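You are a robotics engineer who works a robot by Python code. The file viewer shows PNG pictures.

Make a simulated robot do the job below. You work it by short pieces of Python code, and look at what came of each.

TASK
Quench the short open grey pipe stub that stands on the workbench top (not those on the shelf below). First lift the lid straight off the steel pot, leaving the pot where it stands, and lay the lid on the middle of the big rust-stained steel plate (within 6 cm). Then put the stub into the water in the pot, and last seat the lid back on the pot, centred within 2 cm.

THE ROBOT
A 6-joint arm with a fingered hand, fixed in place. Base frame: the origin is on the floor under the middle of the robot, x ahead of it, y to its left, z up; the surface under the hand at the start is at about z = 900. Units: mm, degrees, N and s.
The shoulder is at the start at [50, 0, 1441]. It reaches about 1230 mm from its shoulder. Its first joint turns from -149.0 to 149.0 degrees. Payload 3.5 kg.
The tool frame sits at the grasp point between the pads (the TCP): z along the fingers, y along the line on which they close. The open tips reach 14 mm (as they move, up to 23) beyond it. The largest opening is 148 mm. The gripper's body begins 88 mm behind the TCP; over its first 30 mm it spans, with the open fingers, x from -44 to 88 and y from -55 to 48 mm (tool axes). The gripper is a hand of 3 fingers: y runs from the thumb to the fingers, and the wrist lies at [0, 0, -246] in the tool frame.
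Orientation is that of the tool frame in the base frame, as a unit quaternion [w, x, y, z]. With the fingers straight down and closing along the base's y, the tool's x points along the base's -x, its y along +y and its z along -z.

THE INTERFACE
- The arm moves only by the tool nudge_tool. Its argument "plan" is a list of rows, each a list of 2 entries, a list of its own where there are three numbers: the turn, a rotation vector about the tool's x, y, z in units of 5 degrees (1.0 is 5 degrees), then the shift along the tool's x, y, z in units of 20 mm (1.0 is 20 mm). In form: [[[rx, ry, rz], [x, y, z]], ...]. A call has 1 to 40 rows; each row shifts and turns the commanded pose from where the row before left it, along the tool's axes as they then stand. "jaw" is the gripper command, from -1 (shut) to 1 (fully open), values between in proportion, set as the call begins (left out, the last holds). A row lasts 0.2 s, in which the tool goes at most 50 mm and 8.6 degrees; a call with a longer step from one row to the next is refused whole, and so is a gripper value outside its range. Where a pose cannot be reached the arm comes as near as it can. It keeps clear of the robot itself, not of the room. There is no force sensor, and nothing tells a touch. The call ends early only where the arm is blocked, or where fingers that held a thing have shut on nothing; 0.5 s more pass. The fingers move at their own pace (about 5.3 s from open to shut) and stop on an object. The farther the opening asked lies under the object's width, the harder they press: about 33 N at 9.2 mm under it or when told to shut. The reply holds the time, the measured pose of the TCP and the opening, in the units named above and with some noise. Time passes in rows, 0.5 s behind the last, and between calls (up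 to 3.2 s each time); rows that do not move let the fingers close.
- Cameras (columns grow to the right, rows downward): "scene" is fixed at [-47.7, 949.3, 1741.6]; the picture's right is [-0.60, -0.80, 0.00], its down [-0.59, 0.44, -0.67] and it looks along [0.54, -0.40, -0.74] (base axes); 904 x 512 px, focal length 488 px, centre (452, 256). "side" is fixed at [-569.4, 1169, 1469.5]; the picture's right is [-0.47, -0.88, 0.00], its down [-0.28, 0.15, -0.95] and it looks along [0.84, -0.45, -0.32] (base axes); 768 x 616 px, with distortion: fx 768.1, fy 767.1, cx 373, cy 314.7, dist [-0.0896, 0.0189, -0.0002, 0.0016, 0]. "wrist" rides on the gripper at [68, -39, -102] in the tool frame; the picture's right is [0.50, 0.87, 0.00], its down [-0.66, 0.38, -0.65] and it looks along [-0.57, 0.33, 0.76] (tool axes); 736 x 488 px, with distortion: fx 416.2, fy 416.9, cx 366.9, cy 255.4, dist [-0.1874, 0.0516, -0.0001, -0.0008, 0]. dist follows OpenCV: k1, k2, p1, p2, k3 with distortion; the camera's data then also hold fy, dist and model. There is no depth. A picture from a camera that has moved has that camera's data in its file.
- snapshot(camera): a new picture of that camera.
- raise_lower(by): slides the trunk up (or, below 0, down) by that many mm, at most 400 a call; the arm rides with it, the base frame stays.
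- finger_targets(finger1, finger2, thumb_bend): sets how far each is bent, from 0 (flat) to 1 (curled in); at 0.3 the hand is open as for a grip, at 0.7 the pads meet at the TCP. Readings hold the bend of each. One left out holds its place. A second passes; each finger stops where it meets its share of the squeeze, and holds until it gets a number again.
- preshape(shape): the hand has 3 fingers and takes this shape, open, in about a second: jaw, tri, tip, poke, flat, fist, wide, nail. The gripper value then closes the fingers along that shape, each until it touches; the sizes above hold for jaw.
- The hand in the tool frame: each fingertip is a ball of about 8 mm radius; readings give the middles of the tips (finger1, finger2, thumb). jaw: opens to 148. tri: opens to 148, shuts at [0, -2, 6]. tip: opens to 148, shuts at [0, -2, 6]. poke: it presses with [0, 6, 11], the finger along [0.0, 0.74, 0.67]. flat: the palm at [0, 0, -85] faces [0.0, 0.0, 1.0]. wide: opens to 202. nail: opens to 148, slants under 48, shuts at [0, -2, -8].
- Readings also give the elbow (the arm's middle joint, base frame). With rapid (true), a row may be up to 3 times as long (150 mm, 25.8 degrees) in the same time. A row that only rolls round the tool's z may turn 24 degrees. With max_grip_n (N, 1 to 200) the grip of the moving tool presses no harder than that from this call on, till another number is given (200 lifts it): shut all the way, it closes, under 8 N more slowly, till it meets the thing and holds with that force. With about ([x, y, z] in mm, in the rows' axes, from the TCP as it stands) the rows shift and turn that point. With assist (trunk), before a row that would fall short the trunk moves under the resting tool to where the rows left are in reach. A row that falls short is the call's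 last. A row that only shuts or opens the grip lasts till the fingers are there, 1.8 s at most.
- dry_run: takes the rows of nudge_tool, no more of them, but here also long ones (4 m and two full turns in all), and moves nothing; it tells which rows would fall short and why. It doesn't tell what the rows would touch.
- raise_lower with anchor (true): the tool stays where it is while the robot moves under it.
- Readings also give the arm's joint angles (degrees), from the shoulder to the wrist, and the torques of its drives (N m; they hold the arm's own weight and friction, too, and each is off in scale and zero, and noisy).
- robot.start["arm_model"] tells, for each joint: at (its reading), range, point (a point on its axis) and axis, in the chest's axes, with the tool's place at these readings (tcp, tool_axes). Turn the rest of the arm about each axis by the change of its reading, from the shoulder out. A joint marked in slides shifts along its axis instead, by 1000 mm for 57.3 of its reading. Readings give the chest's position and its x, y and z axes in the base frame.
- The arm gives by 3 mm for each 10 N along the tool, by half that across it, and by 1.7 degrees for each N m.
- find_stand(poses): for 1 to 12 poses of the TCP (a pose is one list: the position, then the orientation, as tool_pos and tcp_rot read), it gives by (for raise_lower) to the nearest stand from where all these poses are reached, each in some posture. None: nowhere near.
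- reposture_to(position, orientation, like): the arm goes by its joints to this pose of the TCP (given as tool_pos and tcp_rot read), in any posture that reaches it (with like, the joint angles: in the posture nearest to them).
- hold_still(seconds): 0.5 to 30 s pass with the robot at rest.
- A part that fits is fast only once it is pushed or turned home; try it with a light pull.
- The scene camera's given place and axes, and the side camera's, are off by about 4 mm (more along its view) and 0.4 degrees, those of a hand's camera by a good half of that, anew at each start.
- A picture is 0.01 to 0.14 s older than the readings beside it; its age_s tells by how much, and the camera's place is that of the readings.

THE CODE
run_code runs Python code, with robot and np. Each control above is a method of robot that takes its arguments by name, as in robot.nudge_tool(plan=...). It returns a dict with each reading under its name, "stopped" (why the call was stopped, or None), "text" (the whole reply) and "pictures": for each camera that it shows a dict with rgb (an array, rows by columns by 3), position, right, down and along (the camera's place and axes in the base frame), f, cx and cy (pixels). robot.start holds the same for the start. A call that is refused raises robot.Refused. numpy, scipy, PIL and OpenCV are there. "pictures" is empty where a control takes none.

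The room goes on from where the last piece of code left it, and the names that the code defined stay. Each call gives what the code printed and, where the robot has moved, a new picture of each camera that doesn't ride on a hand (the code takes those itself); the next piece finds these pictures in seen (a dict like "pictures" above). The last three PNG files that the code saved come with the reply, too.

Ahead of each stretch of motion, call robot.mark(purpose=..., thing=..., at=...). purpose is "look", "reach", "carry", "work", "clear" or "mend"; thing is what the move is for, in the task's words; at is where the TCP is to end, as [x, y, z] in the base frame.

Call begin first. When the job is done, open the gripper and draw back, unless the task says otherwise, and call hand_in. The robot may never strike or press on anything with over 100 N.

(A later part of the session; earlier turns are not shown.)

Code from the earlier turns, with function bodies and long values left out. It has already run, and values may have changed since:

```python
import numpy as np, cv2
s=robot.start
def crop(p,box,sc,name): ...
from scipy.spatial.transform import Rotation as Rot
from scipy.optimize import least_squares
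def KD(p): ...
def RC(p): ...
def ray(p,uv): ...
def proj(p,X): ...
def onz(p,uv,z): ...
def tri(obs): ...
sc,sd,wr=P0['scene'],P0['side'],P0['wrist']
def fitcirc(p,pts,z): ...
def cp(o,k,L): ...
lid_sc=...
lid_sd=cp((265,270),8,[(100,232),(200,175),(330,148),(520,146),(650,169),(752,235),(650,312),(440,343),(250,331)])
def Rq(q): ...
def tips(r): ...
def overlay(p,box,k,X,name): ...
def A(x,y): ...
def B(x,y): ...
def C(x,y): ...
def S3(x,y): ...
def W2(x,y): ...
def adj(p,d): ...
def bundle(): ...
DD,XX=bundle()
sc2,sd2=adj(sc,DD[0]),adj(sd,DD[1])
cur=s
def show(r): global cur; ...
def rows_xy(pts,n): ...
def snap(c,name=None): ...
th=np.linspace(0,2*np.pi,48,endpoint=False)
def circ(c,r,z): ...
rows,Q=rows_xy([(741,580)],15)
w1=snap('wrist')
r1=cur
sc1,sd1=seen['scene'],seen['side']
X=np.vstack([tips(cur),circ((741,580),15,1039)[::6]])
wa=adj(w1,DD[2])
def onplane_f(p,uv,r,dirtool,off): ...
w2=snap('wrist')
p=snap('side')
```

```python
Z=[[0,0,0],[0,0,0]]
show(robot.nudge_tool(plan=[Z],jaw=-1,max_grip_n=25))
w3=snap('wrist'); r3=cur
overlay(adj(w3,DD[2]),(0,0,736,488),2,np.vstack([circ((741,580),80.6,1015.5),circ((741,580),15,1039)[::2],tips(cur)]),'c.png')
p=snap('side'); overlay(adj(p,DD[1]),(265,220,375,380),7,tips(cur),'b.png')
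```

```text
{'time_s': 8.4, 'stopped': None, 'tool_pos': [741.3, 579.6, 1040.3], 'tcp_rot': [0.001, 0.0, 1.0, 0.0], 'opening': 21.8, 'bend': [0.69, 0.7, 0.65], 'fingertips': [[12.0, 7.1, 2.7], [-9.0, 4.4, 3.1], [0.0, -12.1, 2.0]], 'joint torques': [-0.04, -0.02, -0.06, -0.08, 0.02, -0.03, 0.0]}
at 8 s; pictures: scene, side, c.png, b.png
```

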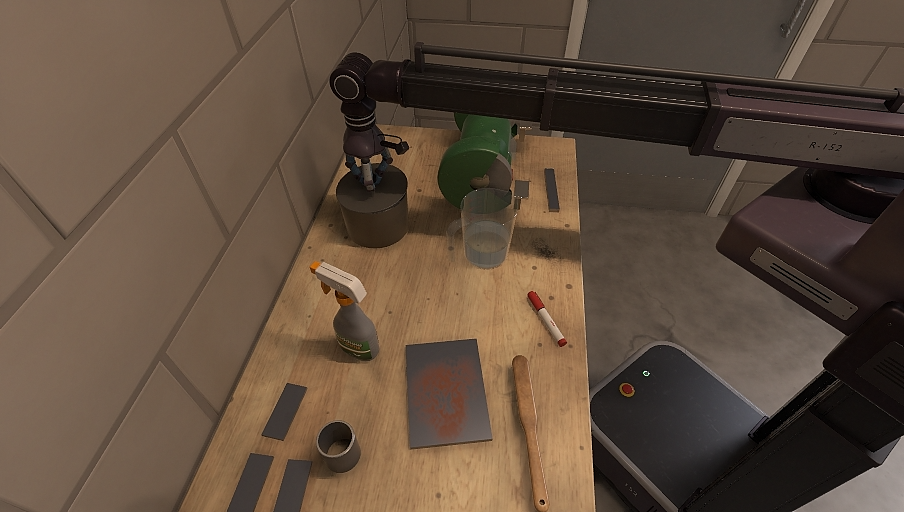

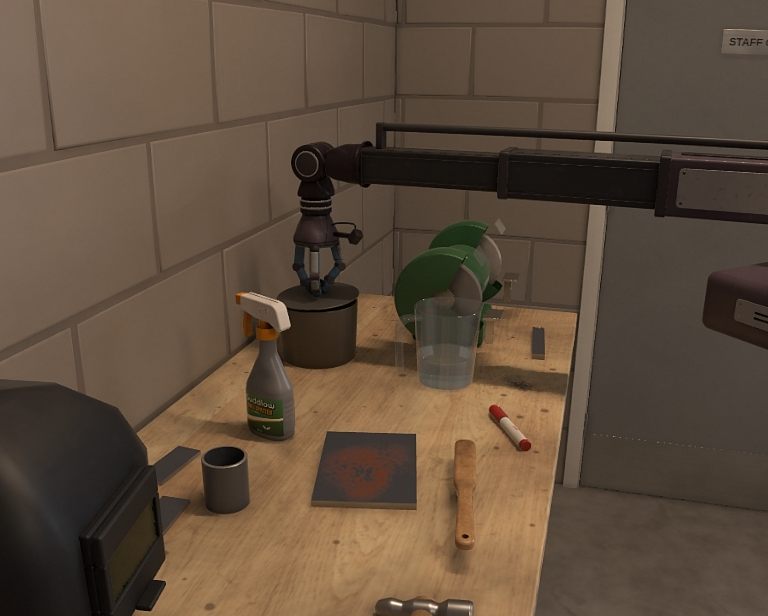

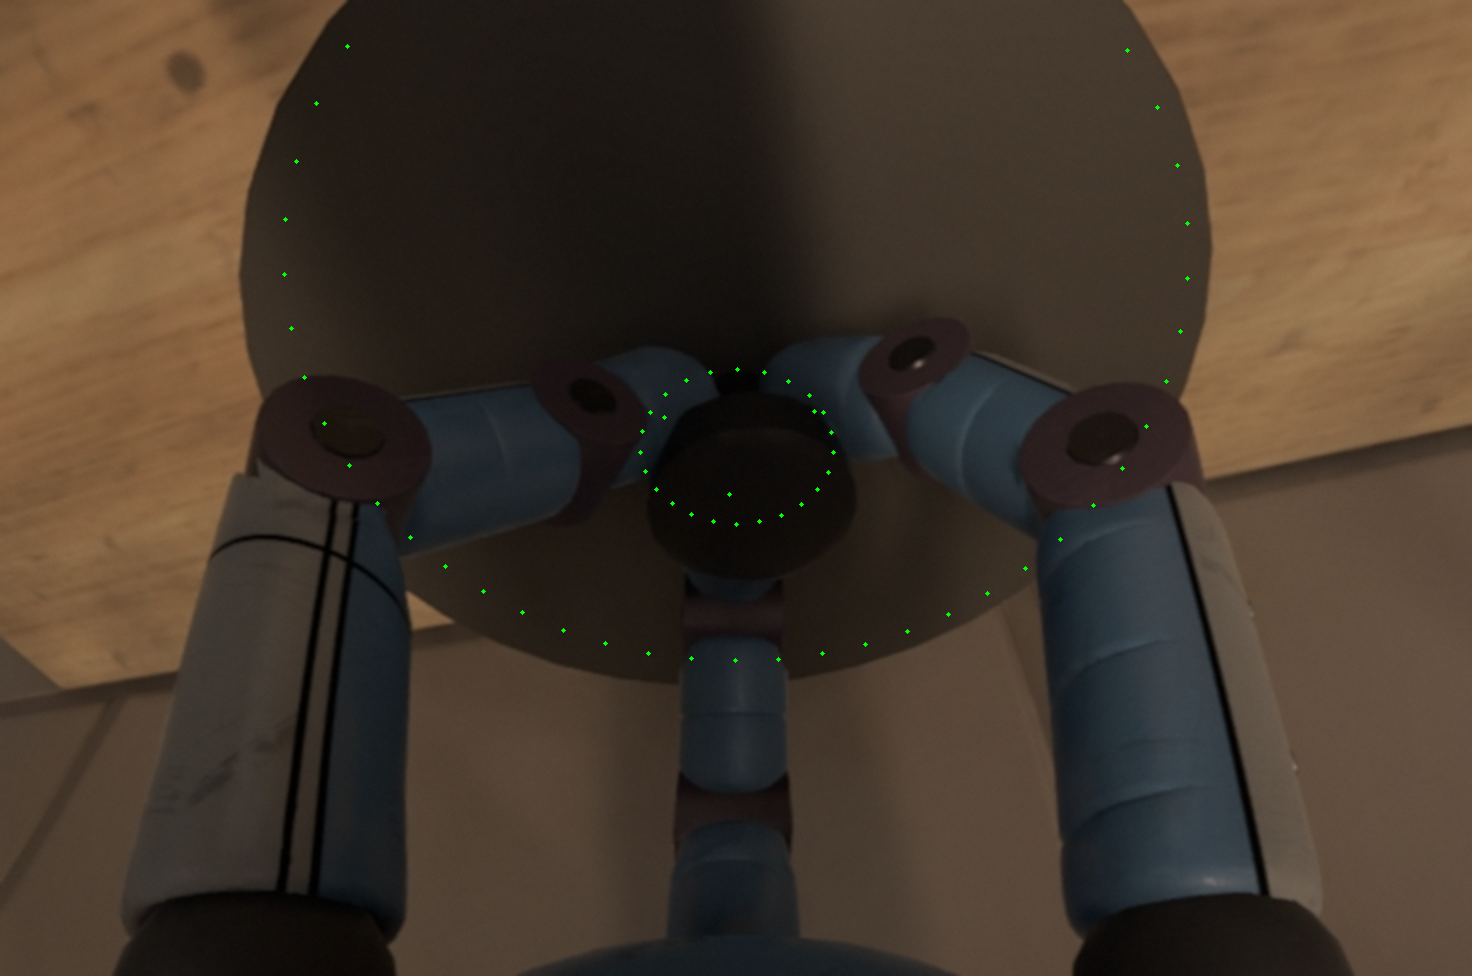

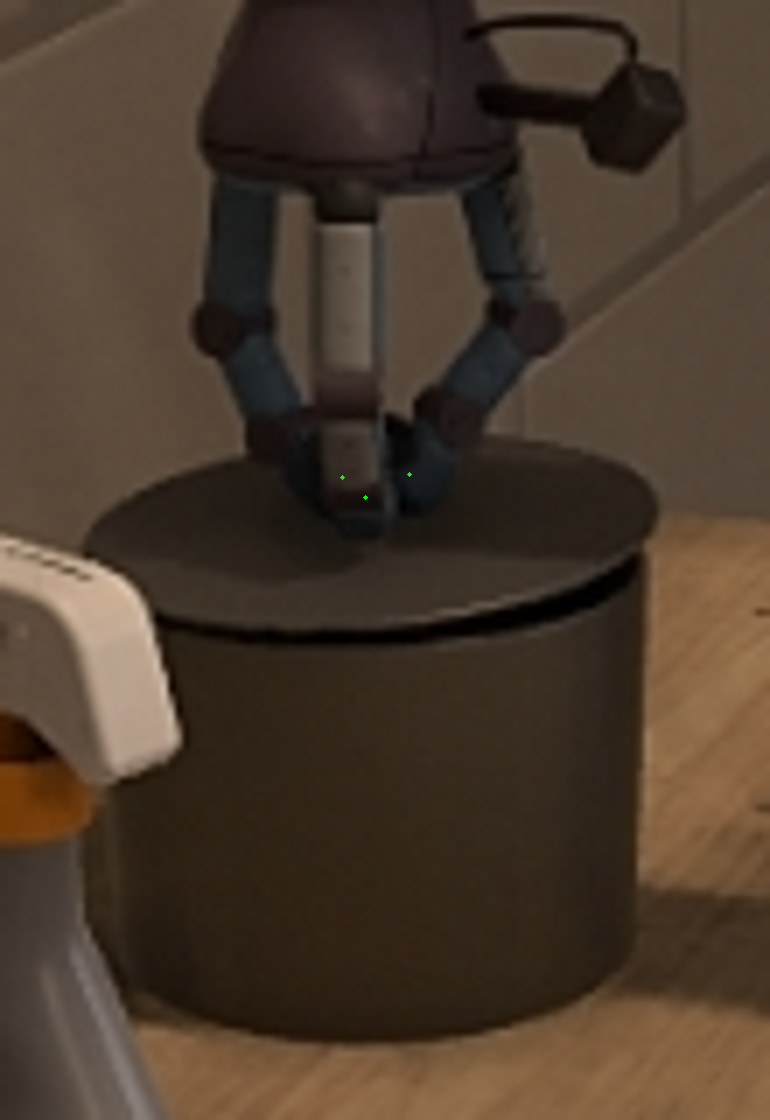

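```python
robot.mark(purpose='carry',thing='lid of the steel pot',at=[741,580,1110])
show(robot.raise_lower(by=70))
w4=snap('wrist'); r4=cur
overlay(adj(w4,DD[2]),(0,0,736,488),2,tips(cur),'c.png')
sd4=snap('side'); overlay(adj(sd4,DD[1]),(265,220,375,380),8,tips(cur),'b.png')
sc4=snap('scene'); overlay(adj(sc4,DD[0]),(320,120,430,260),8,tips(cur),'a.png')
```

```text
{'time_s': 9.8, 'stopped': None, 'tool_pos': [741.5, 580.6, 1109.7], 'tcp_rot': [0.001, 0.0, 1.0, 0.0], 'opening': 21.0, 'bend': [0.69, 0.7, 0.65], 'fingertips': [[11.1, 6.9, 2.8], [-8.0, 4.4, 2.4], [0.1, -10.8, 1.8]], 'joint torques': [-0.2, -0.02, -0.11, -0.34, 0.01, -0.01, 0.0]}
at 10 s; pictures: scene, side, c.png, b.png, a.png
```

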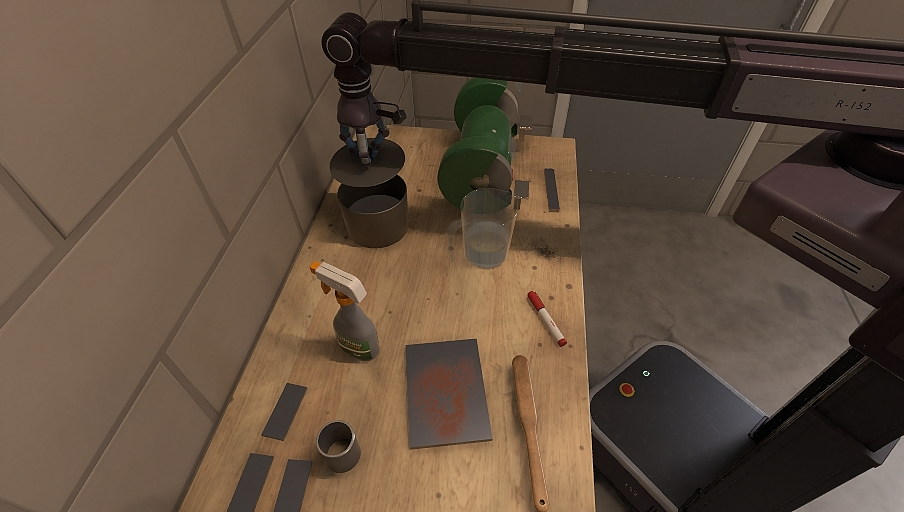

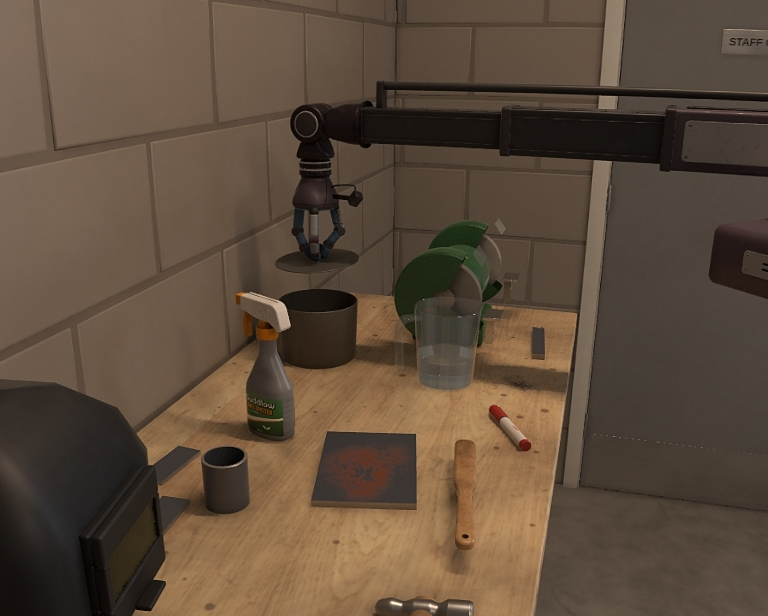

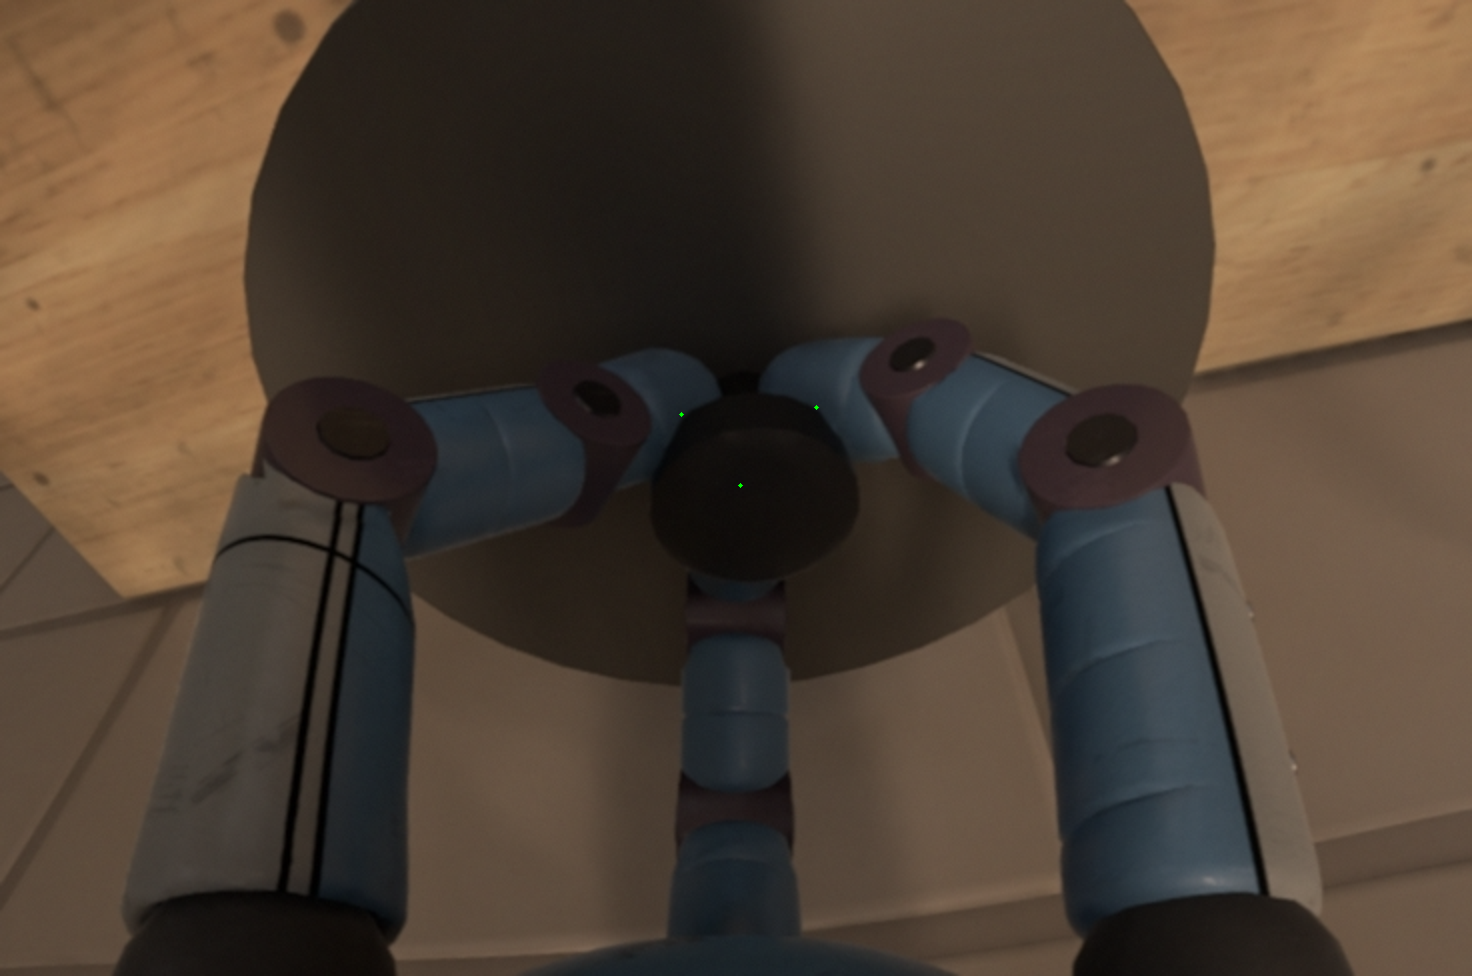

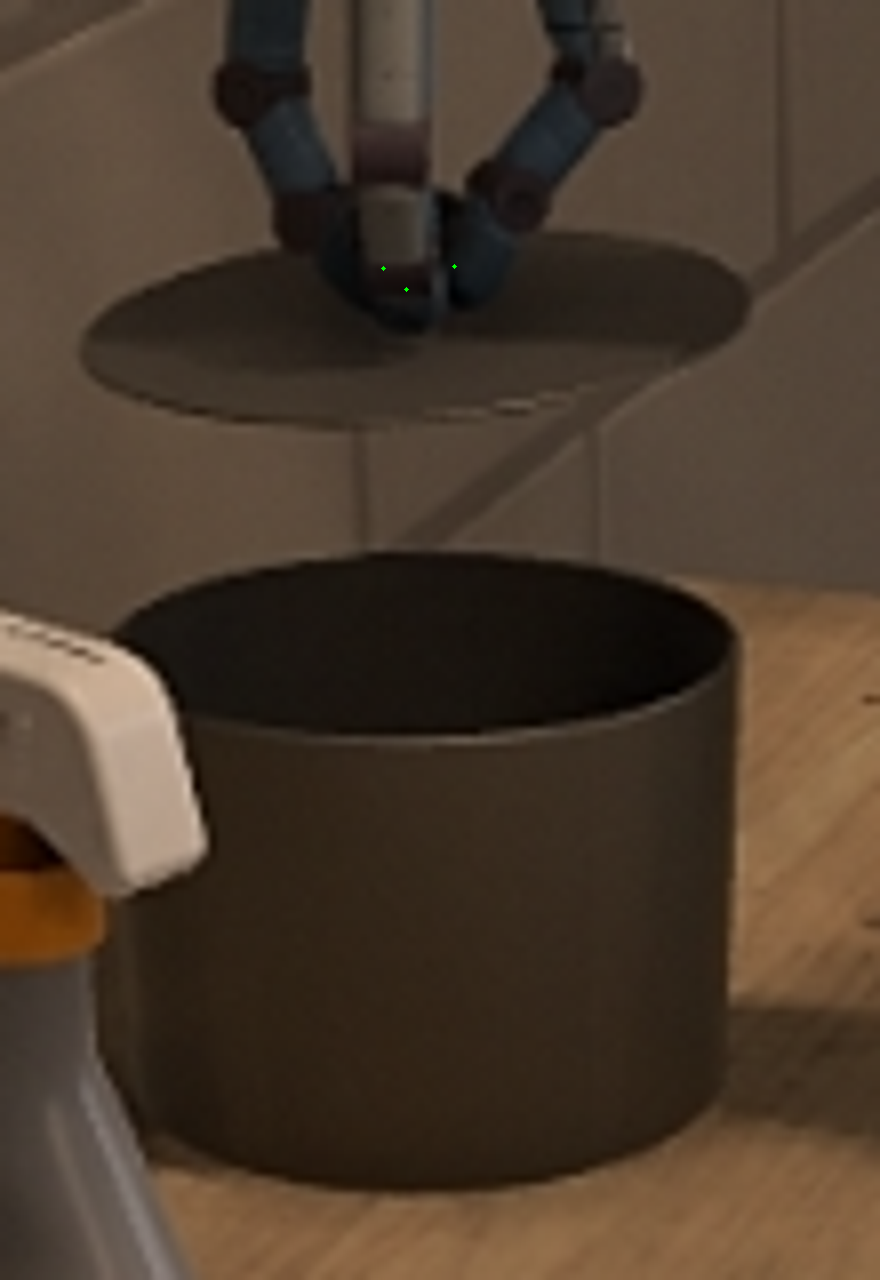

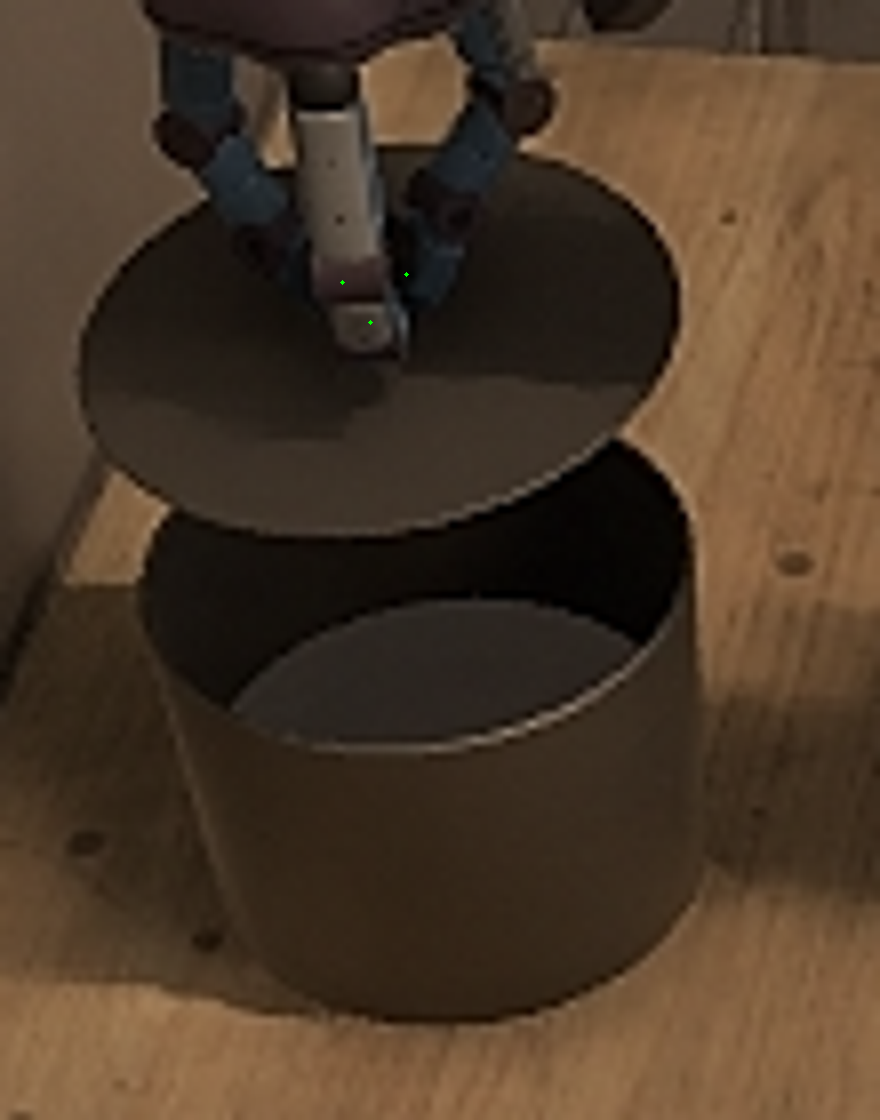

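```python
def fit3d(obs,c0,r0,fixn=False,fixr=False):
    rays=[ray(p,uv) for p,L in obs for uv in L]
    wts=np.array([1.0 for p,L in obs for uv in L])
    tt=np.linspace(0,2*np.pi,1440,endpoint=False)
    def f(x):
        R=Rot.from_rotvec([x[3],x[4],0]); Cc=x[:3]+R.apply(np.c_[np.cos(tt),np.sin(tt),0*tt]*x[5])
        out=[]
        for o,d in rays:
            V=Cc-o; V=V-np.outer(V@d,d); i=np.argmin((V**2).sum(1)); t=V[(i+1)%1440]-V[i-1]; t/=np.linalg.norm(t)
            out.append(np.cross(t,V[i])@d)
        return np.r_[out,x[3:5]*(1e4 if fixn else 0),(x[5]-r0)*(100 if fixr else 0)]
    o=least_squares(f,[*c0,0,0,r0],x_scale=[1,1,1,.01,.01,1])
    return o.x[:3].round(1),np.degrees(o.x[3:5]).round(1),o.x[5].round(1),np.abs(o.fun).max().round(1)
L_w=[W2(*a) for a in [(352,0),(280,110),(250,200),(244,280),(262,390),(420,604),(550,664),(670,686),(800,680),(920,648),(1030,586),(1196,385),(1215,245),(1185,95),(1128,0)]]
L_sd=cp((265,220),8,[(80,350),(140,298),(250,260),(580,231),(690,250),(752,300),(690,360),(560,403),(380,428),(200,415),(110,385)])
L_sc=cp((320,120),8,[(78,375),(110,285),(200,203),(430,143),(570,168),(650,225),(682,305),(620,432),(500,505),(340,537),(200,517),(110,455)])
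print('lid',fit3d([(adj(w4,DD[2]),L_w),(adj(sd4,DD[1]),L_sd),(adj(sc4,DD[0]),L_sc)],(741,580,1093),81), cur['tool_pos'])
R_sd=cp((265,220),8,[(115,632),(200,583),(300,558),(430,549),(600,566),(700,600),(741,645),(680,700),(570,733),(430,744),(280,736),(190,715)])
R_sc=cp((320,120),8,[(138,590),(165,515),(625,440),(675,490),(693,550),(655,645),(560,716),(400,754),(280,741),(185,690)])
print('rim',fit3d([(adj(sd4,DD[1]),R_sd),(adj(sc4,DD[0]),R_sc)],(741,580,1013),78,fixn=True))
Wt=cp((320,120),8,[(235,702),(300,645),(390,608),(480,597),(570,610),(638,642)])
for z in (940,950,955,960,965,970): print(z,[round(float(np.linalg.norm(onz(adj(sc4,DD[0]),uv,z)[:2]-[741,580.3])),1) for uv in Wt])
L2=[W2(*a) for a in [(378,0),(318,92),(290,180),(284,250),(292,325),(358,478),(480,600),(600,645),(680,660),(790,660),(920,628),(1050,550),(1120,475),(1200,260),(1180,130),(1106,0)]]
L1=[W2(*a) for a in [(518,0),(496,100),(530,225),(620,312),(735,342),(860,310),(950,222),(983,100),(960,0)]]
print('lid on pot',fit3d([(adj(w2,DD[2]),L2),(adj(w1,DD[2]),L1),(sc2,lid_sc),(sd2,lid_sd)],(741,580,1015),81,fixn=True))
```

```text
lid (array([ 740.2,  580.5, 1096. ]), array([-3.7, -0.3]), np.float64(81.3), np.float64(1.8)) [741.5, 580.6, 1109.7]
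rim (array([ 739.2,  581.5, 1015. ]), array([ 0., -0.]), np.float64(77.7), np.float64(0.9))
940 [70.8, 70.2, 70.1, 70.4, 71.0, 72.0]
950 [65.0, 60.6, 58.5, 59.0, 61.9, 66.1]
955 [62.6, 56.1, 52.7, 53.4, 57.6, 63.7]
960 [60.7, 51.8, 46.9, 47.8, 53.6, 61.8]
965 [59.3, 47.9, 41.2, 42.3, 50.0, 60.3]
970 [58.4, 44.4, 35.5, 36.9, 46.9, 59.4]
lid on pot (array([ 740. ,  580.6, 1015.8]), array([-0., -0.]), np.float64(81.0), np.float64(2.2))
at 10 s; pictures: none, as the robot has not moved
```

```python
PL=np.mean([XX[k] for k in ('p1','p2','p3','p4')],0); print(PL)
rows,Q=rows_xy([(540,585),(385,633),(295.5,707)],20)
print('clear of spray',np.linalg.norm(Q-[436,770],axis=1).min(), 'max step',np.linalg.norm(np.diff(Q,axis=0),axis=1).max())
robot.mark(purpose='carry',thing='lid of the steel pot',at=[295,707,931])
show(robot.nudge_tool(plan=rows))
w5=snap('wrist'); r5=cur
overlay(adj(w5,DD[2]),(0,0,736,488),2,tips(cur),'c.png')
```

```text
[294.475 707.225 909.45 ]
clear of spray 141.3574797439207 max step 38.139627537141905
{'time_s': 14.1, 'stopped': None, 'tool_pos': [295.3, 706.8, 1110.2], 'tcp_rot': [0.001, 0.0, 1.0, -0.001], 'opening': 21.1, 'bend': [0.69, 0.7, 0.65], 'fingertips': [[11.1, 6.9, 2.8], [-8.0, 4.4, 2.4], [0.1, -10.8, 1.8]], 'joint torques': [-0.33, -0.02, 0.14, 0.23, 0.1, 0.01, 0.06]}
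at 14 s; pictures: scene, side, c.png
```

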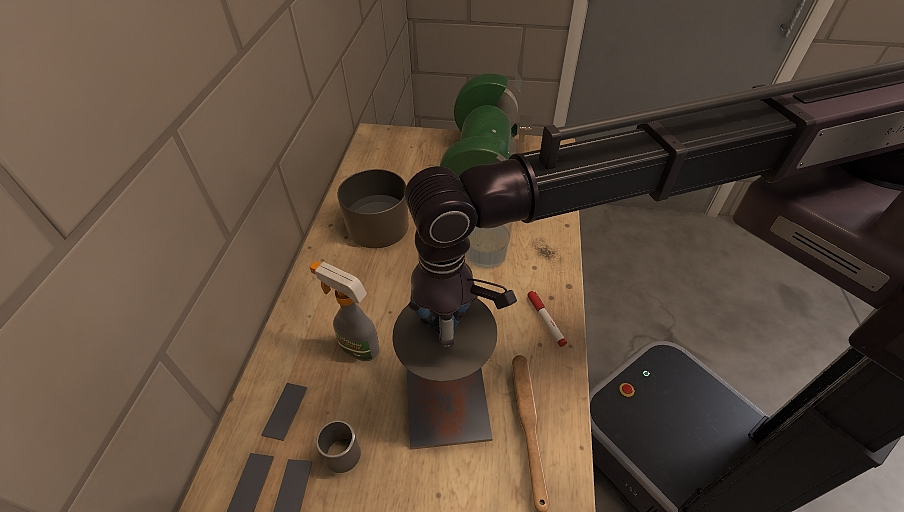

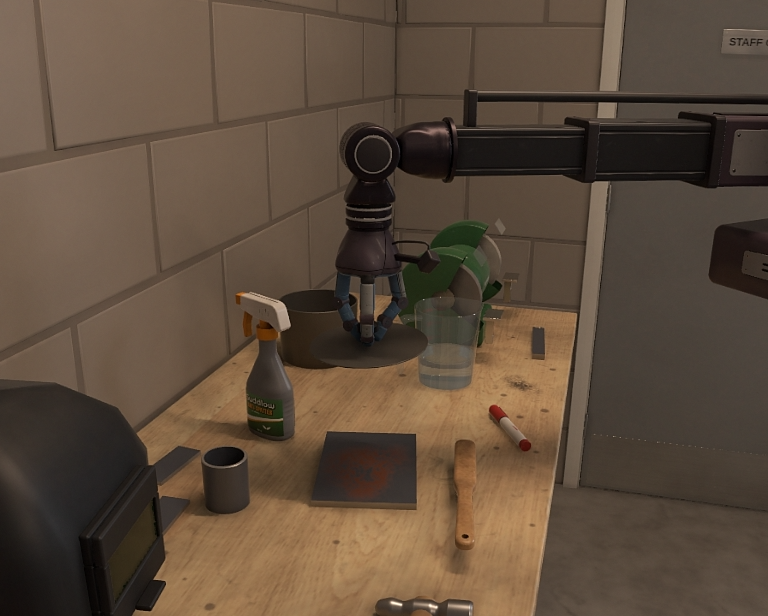

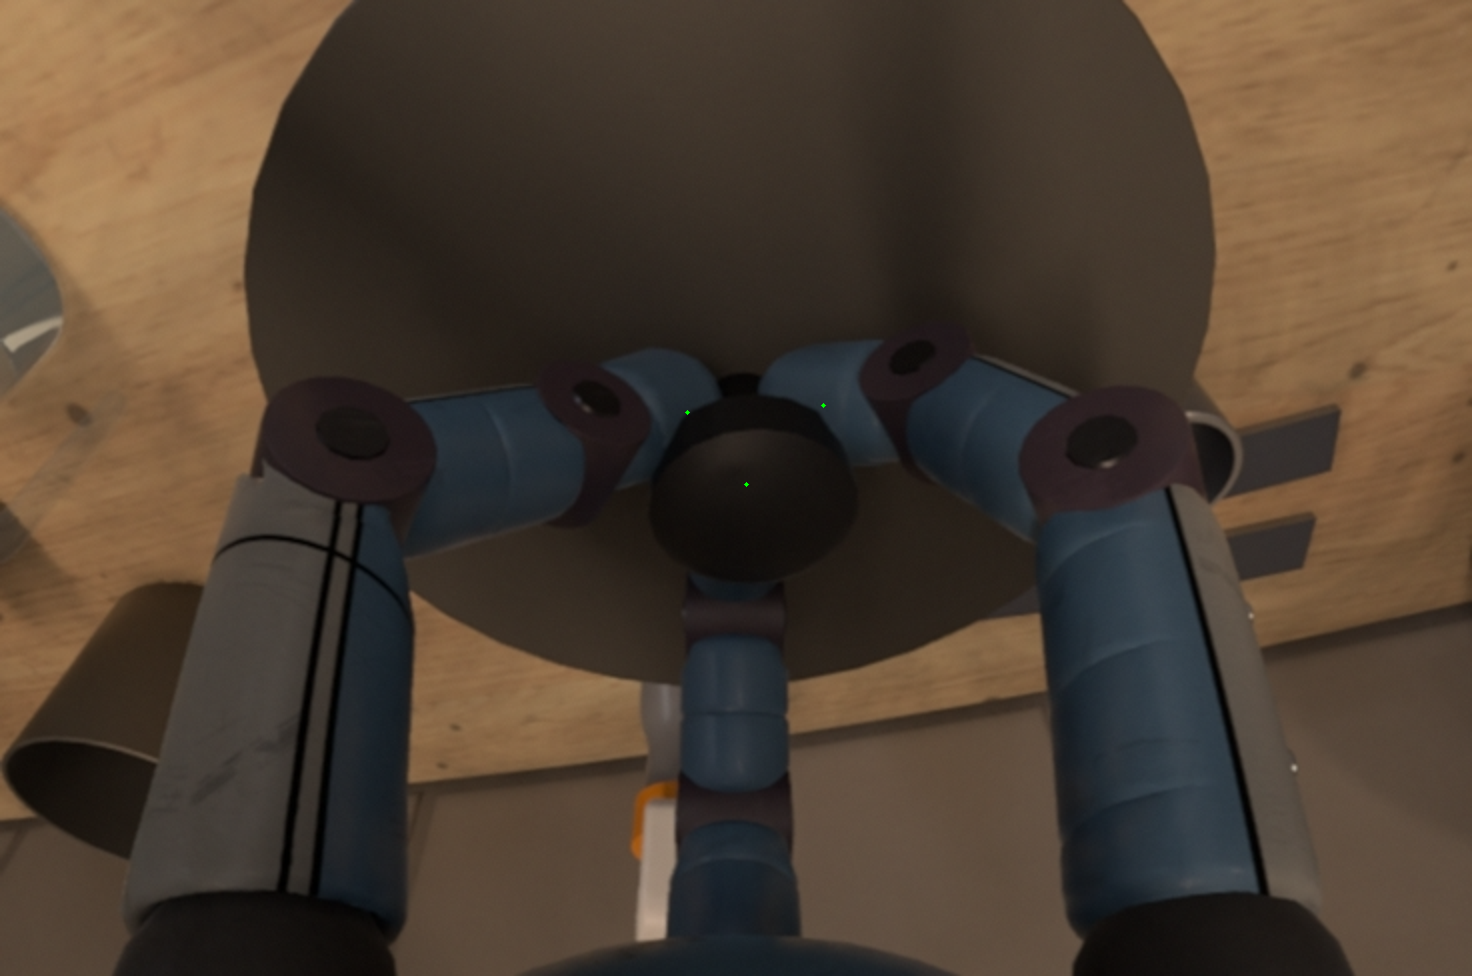

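```python
robot.mark(purpose='carry',thing='lid of the steel pot',at=[295,707,931])
show(robot.raise_lower(by=930.5-cur['tool_pos'][2]))
w6=snap('wrist'); r6=cur
overlay(adj(w6,DD[2]),(0,0,736,488),2,np.vstack([tips(cur),circ((307.5,914.4),30,969),[XX[k] for k in ('p1','p2','p3','p4')]]),'c.png')
sd6=snap('side'); overlay(adj(sd6,DD[1]),(290,390,450,520),7,tips(cur),'b.png')
```

```text
{'time_s': 16.6, 'stopped': None, 'tool_pos': [295.5, 705.6, 930.2], 'tcp_rot': [0.001, 0.0, 1.0, 0.0], 'opening': 20.7, 'bend': [0.69, 0.7, 0.65], 'fingertips': [[10.7, 7.2, 2.2], [-8.0, 4.4, 2.4], [0.1, -10.8, 1.8]], 'joint torques': [-0.23, -0.02, -0.18, -0.31, 0.03, -0.03, 0.01]}
at 17 s; pictures: scene, side, c.png, b.png
```

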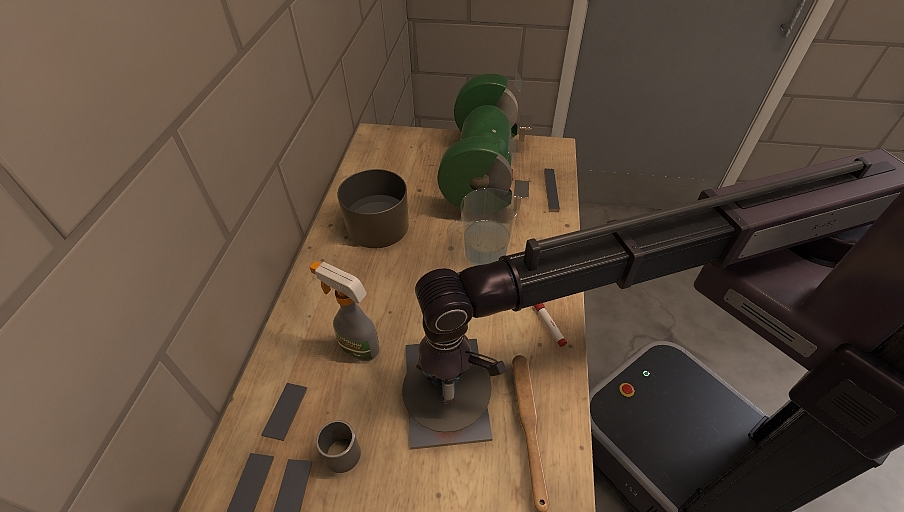

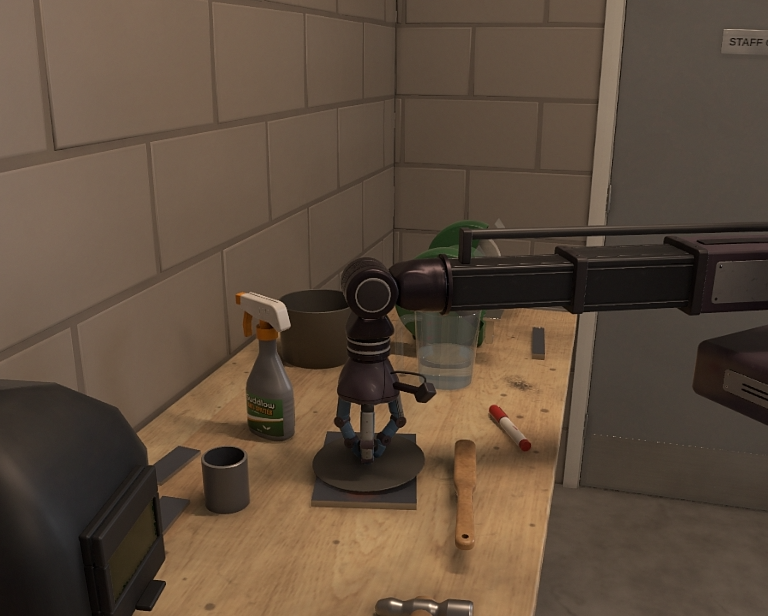

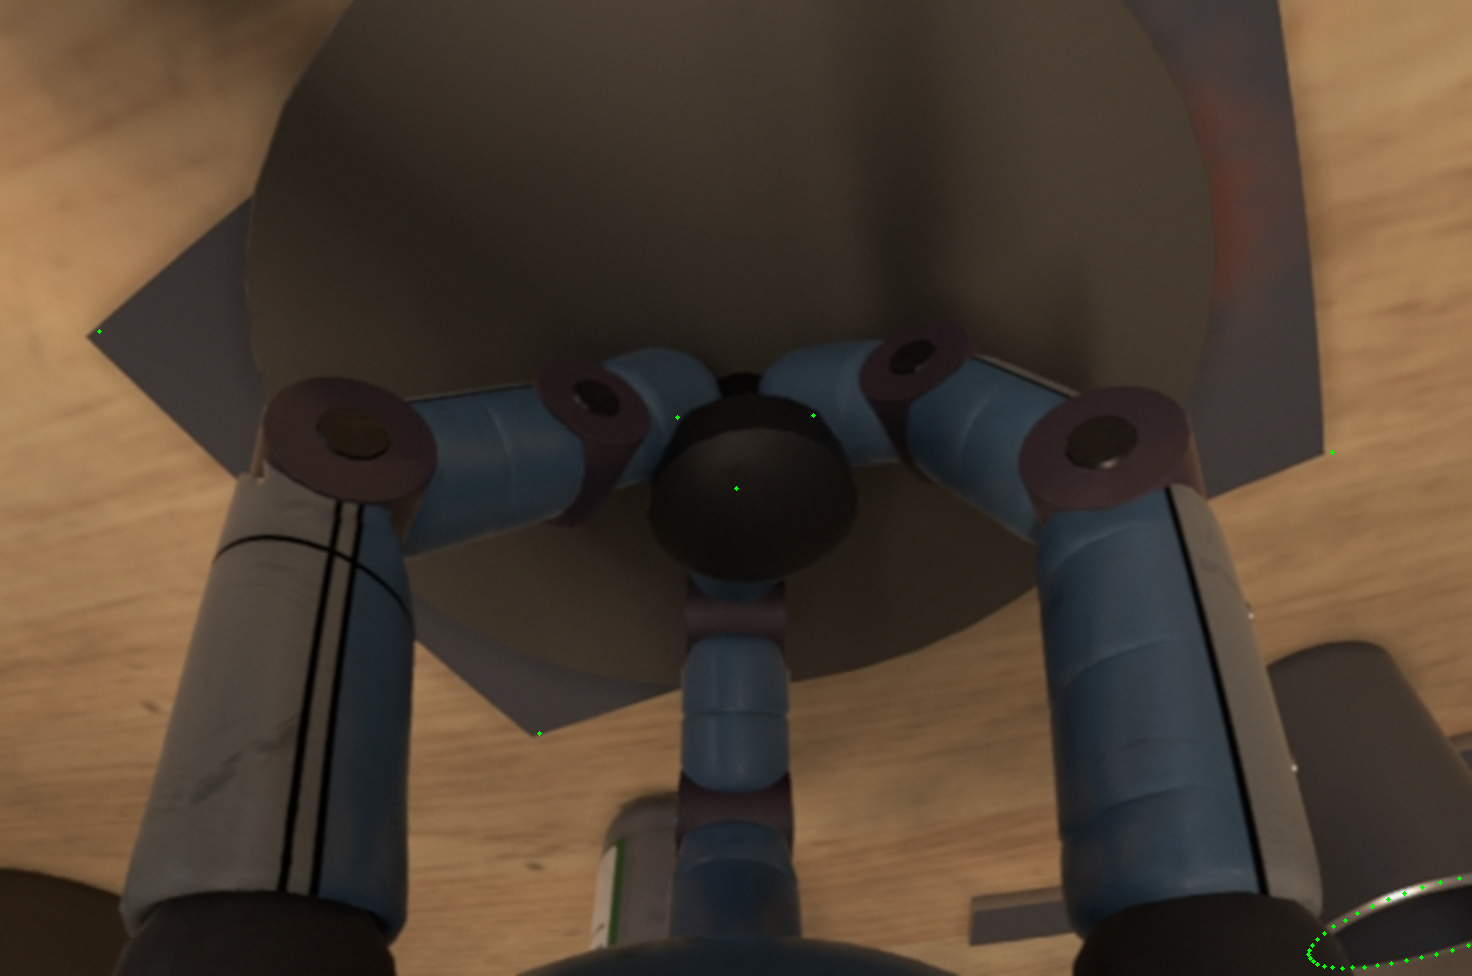

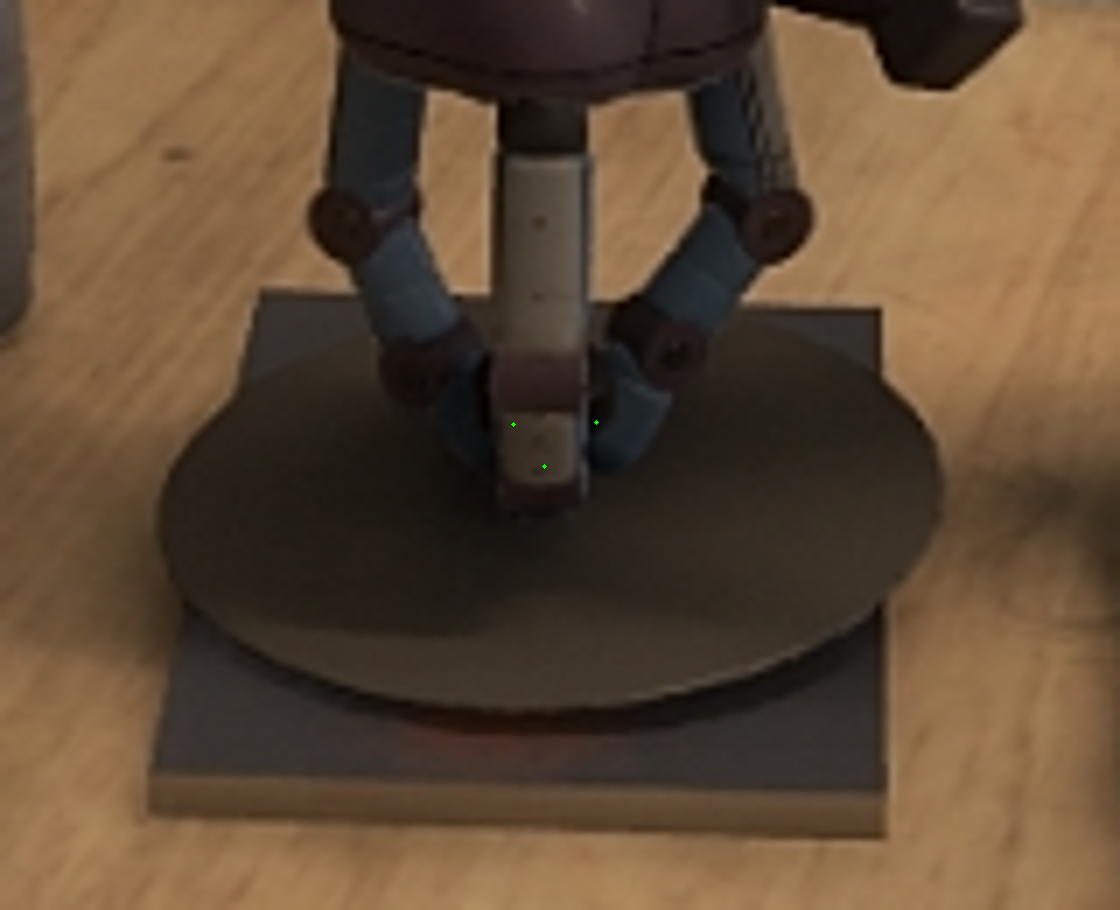

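```python
robot.mark(purpose='clear',thing='lid of the steel pot',at=[295,707,1015])
show(robot.nudge_tool(plan=[Z],jaw=-0.25))
w7=snap('wrist'); r7=cur
overlay(adj(w7,DD[2]),(0,0,736,488),2,np.vstack([tips(cur),circ((294.5,706),81,912),circ((294.5,706),15,935)[::2]]),'c.png')
sd7=snap('side'); overlay(adj(sd7,DD[1]),(290,390,450,520),7,tips(cur),'b.png')
```

```text
{'time_s': 18.2, 'stopped': None, 'tool_pos': [295.5, 705.8, 930.3], 'tcp_rot': [0.001, 0.0, 1.0, 0.0], 'opening': 56.3, 'bend': [0.55, 0.55, 0.55], 'fingertips': [[31.7, 17.1, 5.9], [-30.7, 18.2, 6.6], [-0.4, -35.4, 6.1]], 'joint torques': [0.13, -0.02, -0.03, -0.09, 0.03, -0.03, 0.0]}
at 18 s; pictures: scene, side, c.png, b.png
```

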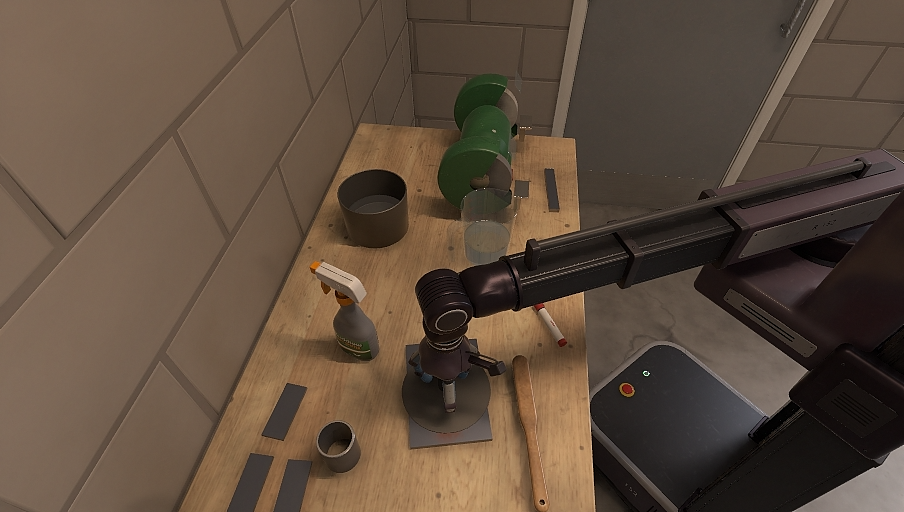

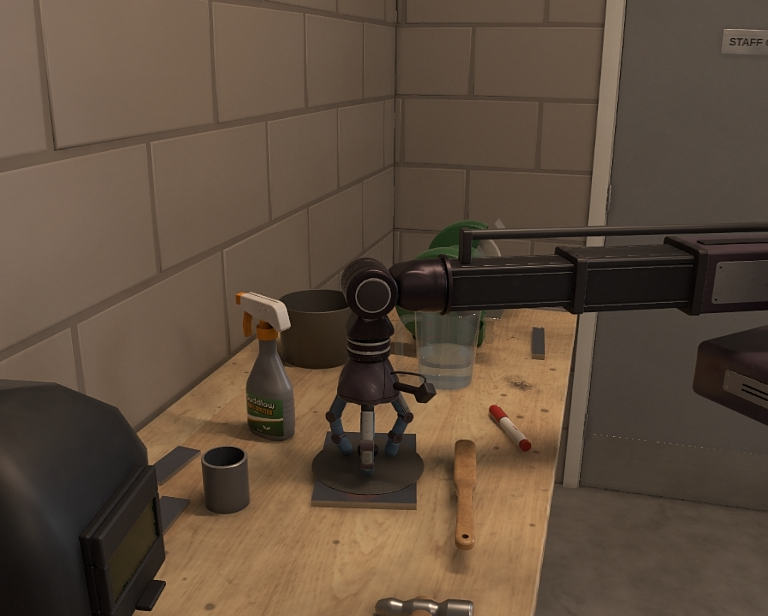

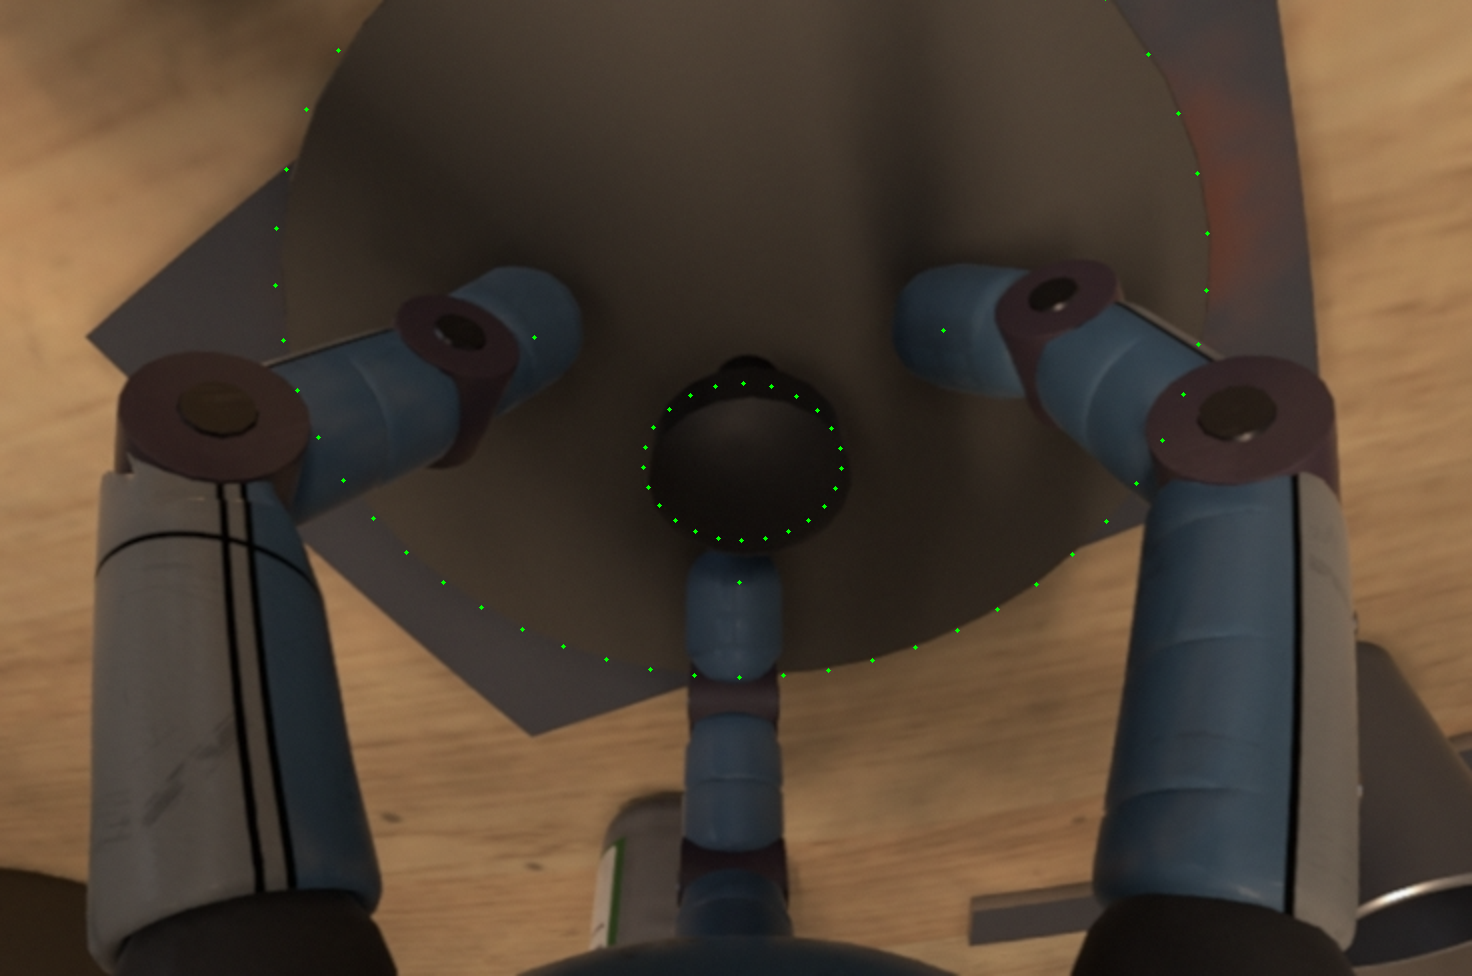

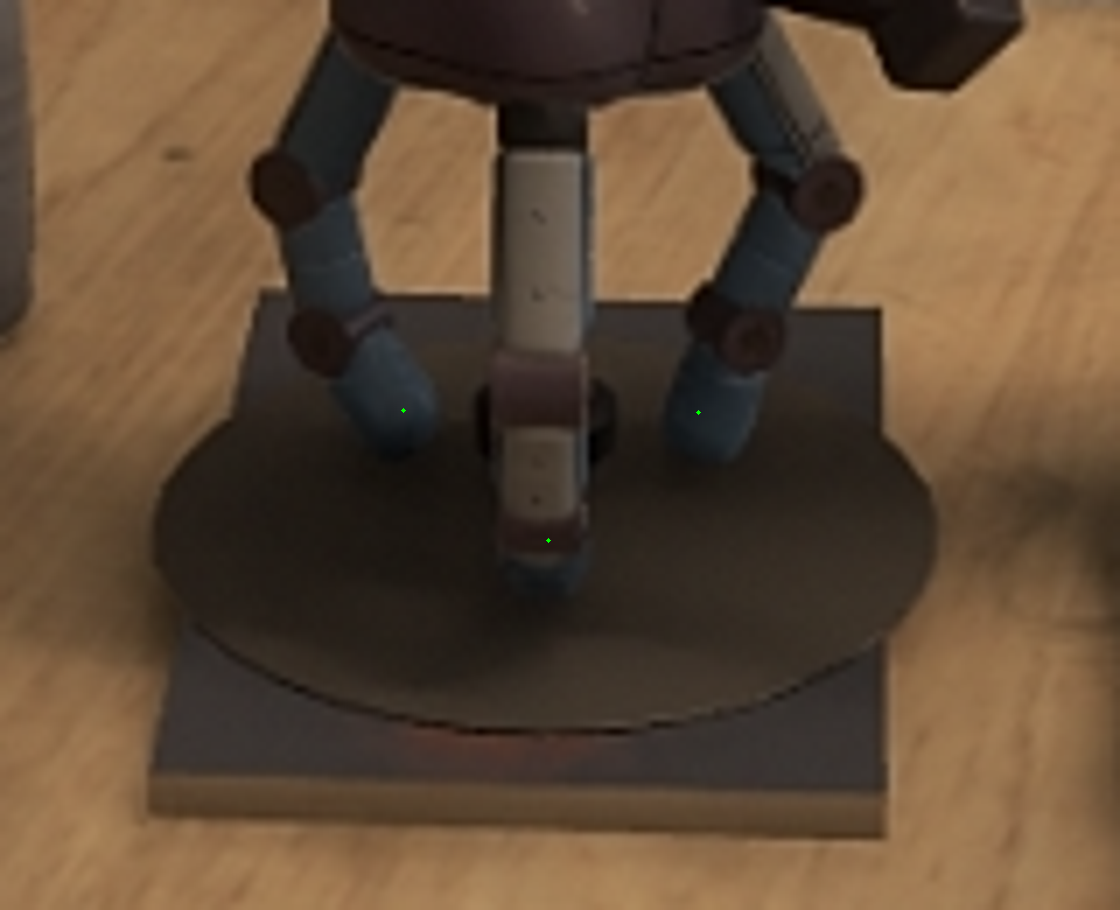

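```python
show(robot.raise_lower(by=80))
rows,Q=rows_xy([(307.5,914.5)],9)
robot.mark(purpose='reach',thing='grey pipe stub',at=[307.5,914.5,959])
show(robot.nudge_tool(plan=rows,jaw=0.18))
w8=snap('wrist'); r8=cur
overlay(adj(w8,DD[2]),(0,0,736,488),2,np.vstack([tips(cur),circ((307.5,914.5),30,969),circ((307.5,914.5),30,899)]),'c.png')
```

```text
{'time_s': 19.7, 'stopped': None, 'tool_pos': [295.8, 706.2, 1009.7], 'tcp_rot': [0.001, 0.0, 1.0, 0.0], 'opening': 56.0, 'bend': [0.55, 0.55, 0.55], 'fingertips': [[31.3, 17.9, 5.8], [-30.7, 18.2, 6.6], [-0.4, -35.4, 6.1]], 'joint torques': [0.0, -0.02, 0.07, 0.05, 0.02, -0.02, 0.0]}
{'time_s': 21.9, 'stopped': None, 'tool_pos': [307.1, 916.3, 1009.9], 'tcp_rot': [0.001, 0.0, 1.0, -0.001], 'opening': 86.7, 'bend': [0.47, 0.47, 0.46], 'fingertips': [[44.0, 25.1, 5.3], [-43.5, 25.8, 6.5], [0.0, -51.9, 5.6]], 'joint torques': [-0.26, -0.02, 0.14, 0.22, 0.05, 0.04, 0.03]}
at 22 s; pictures: scene, side, c.png
```

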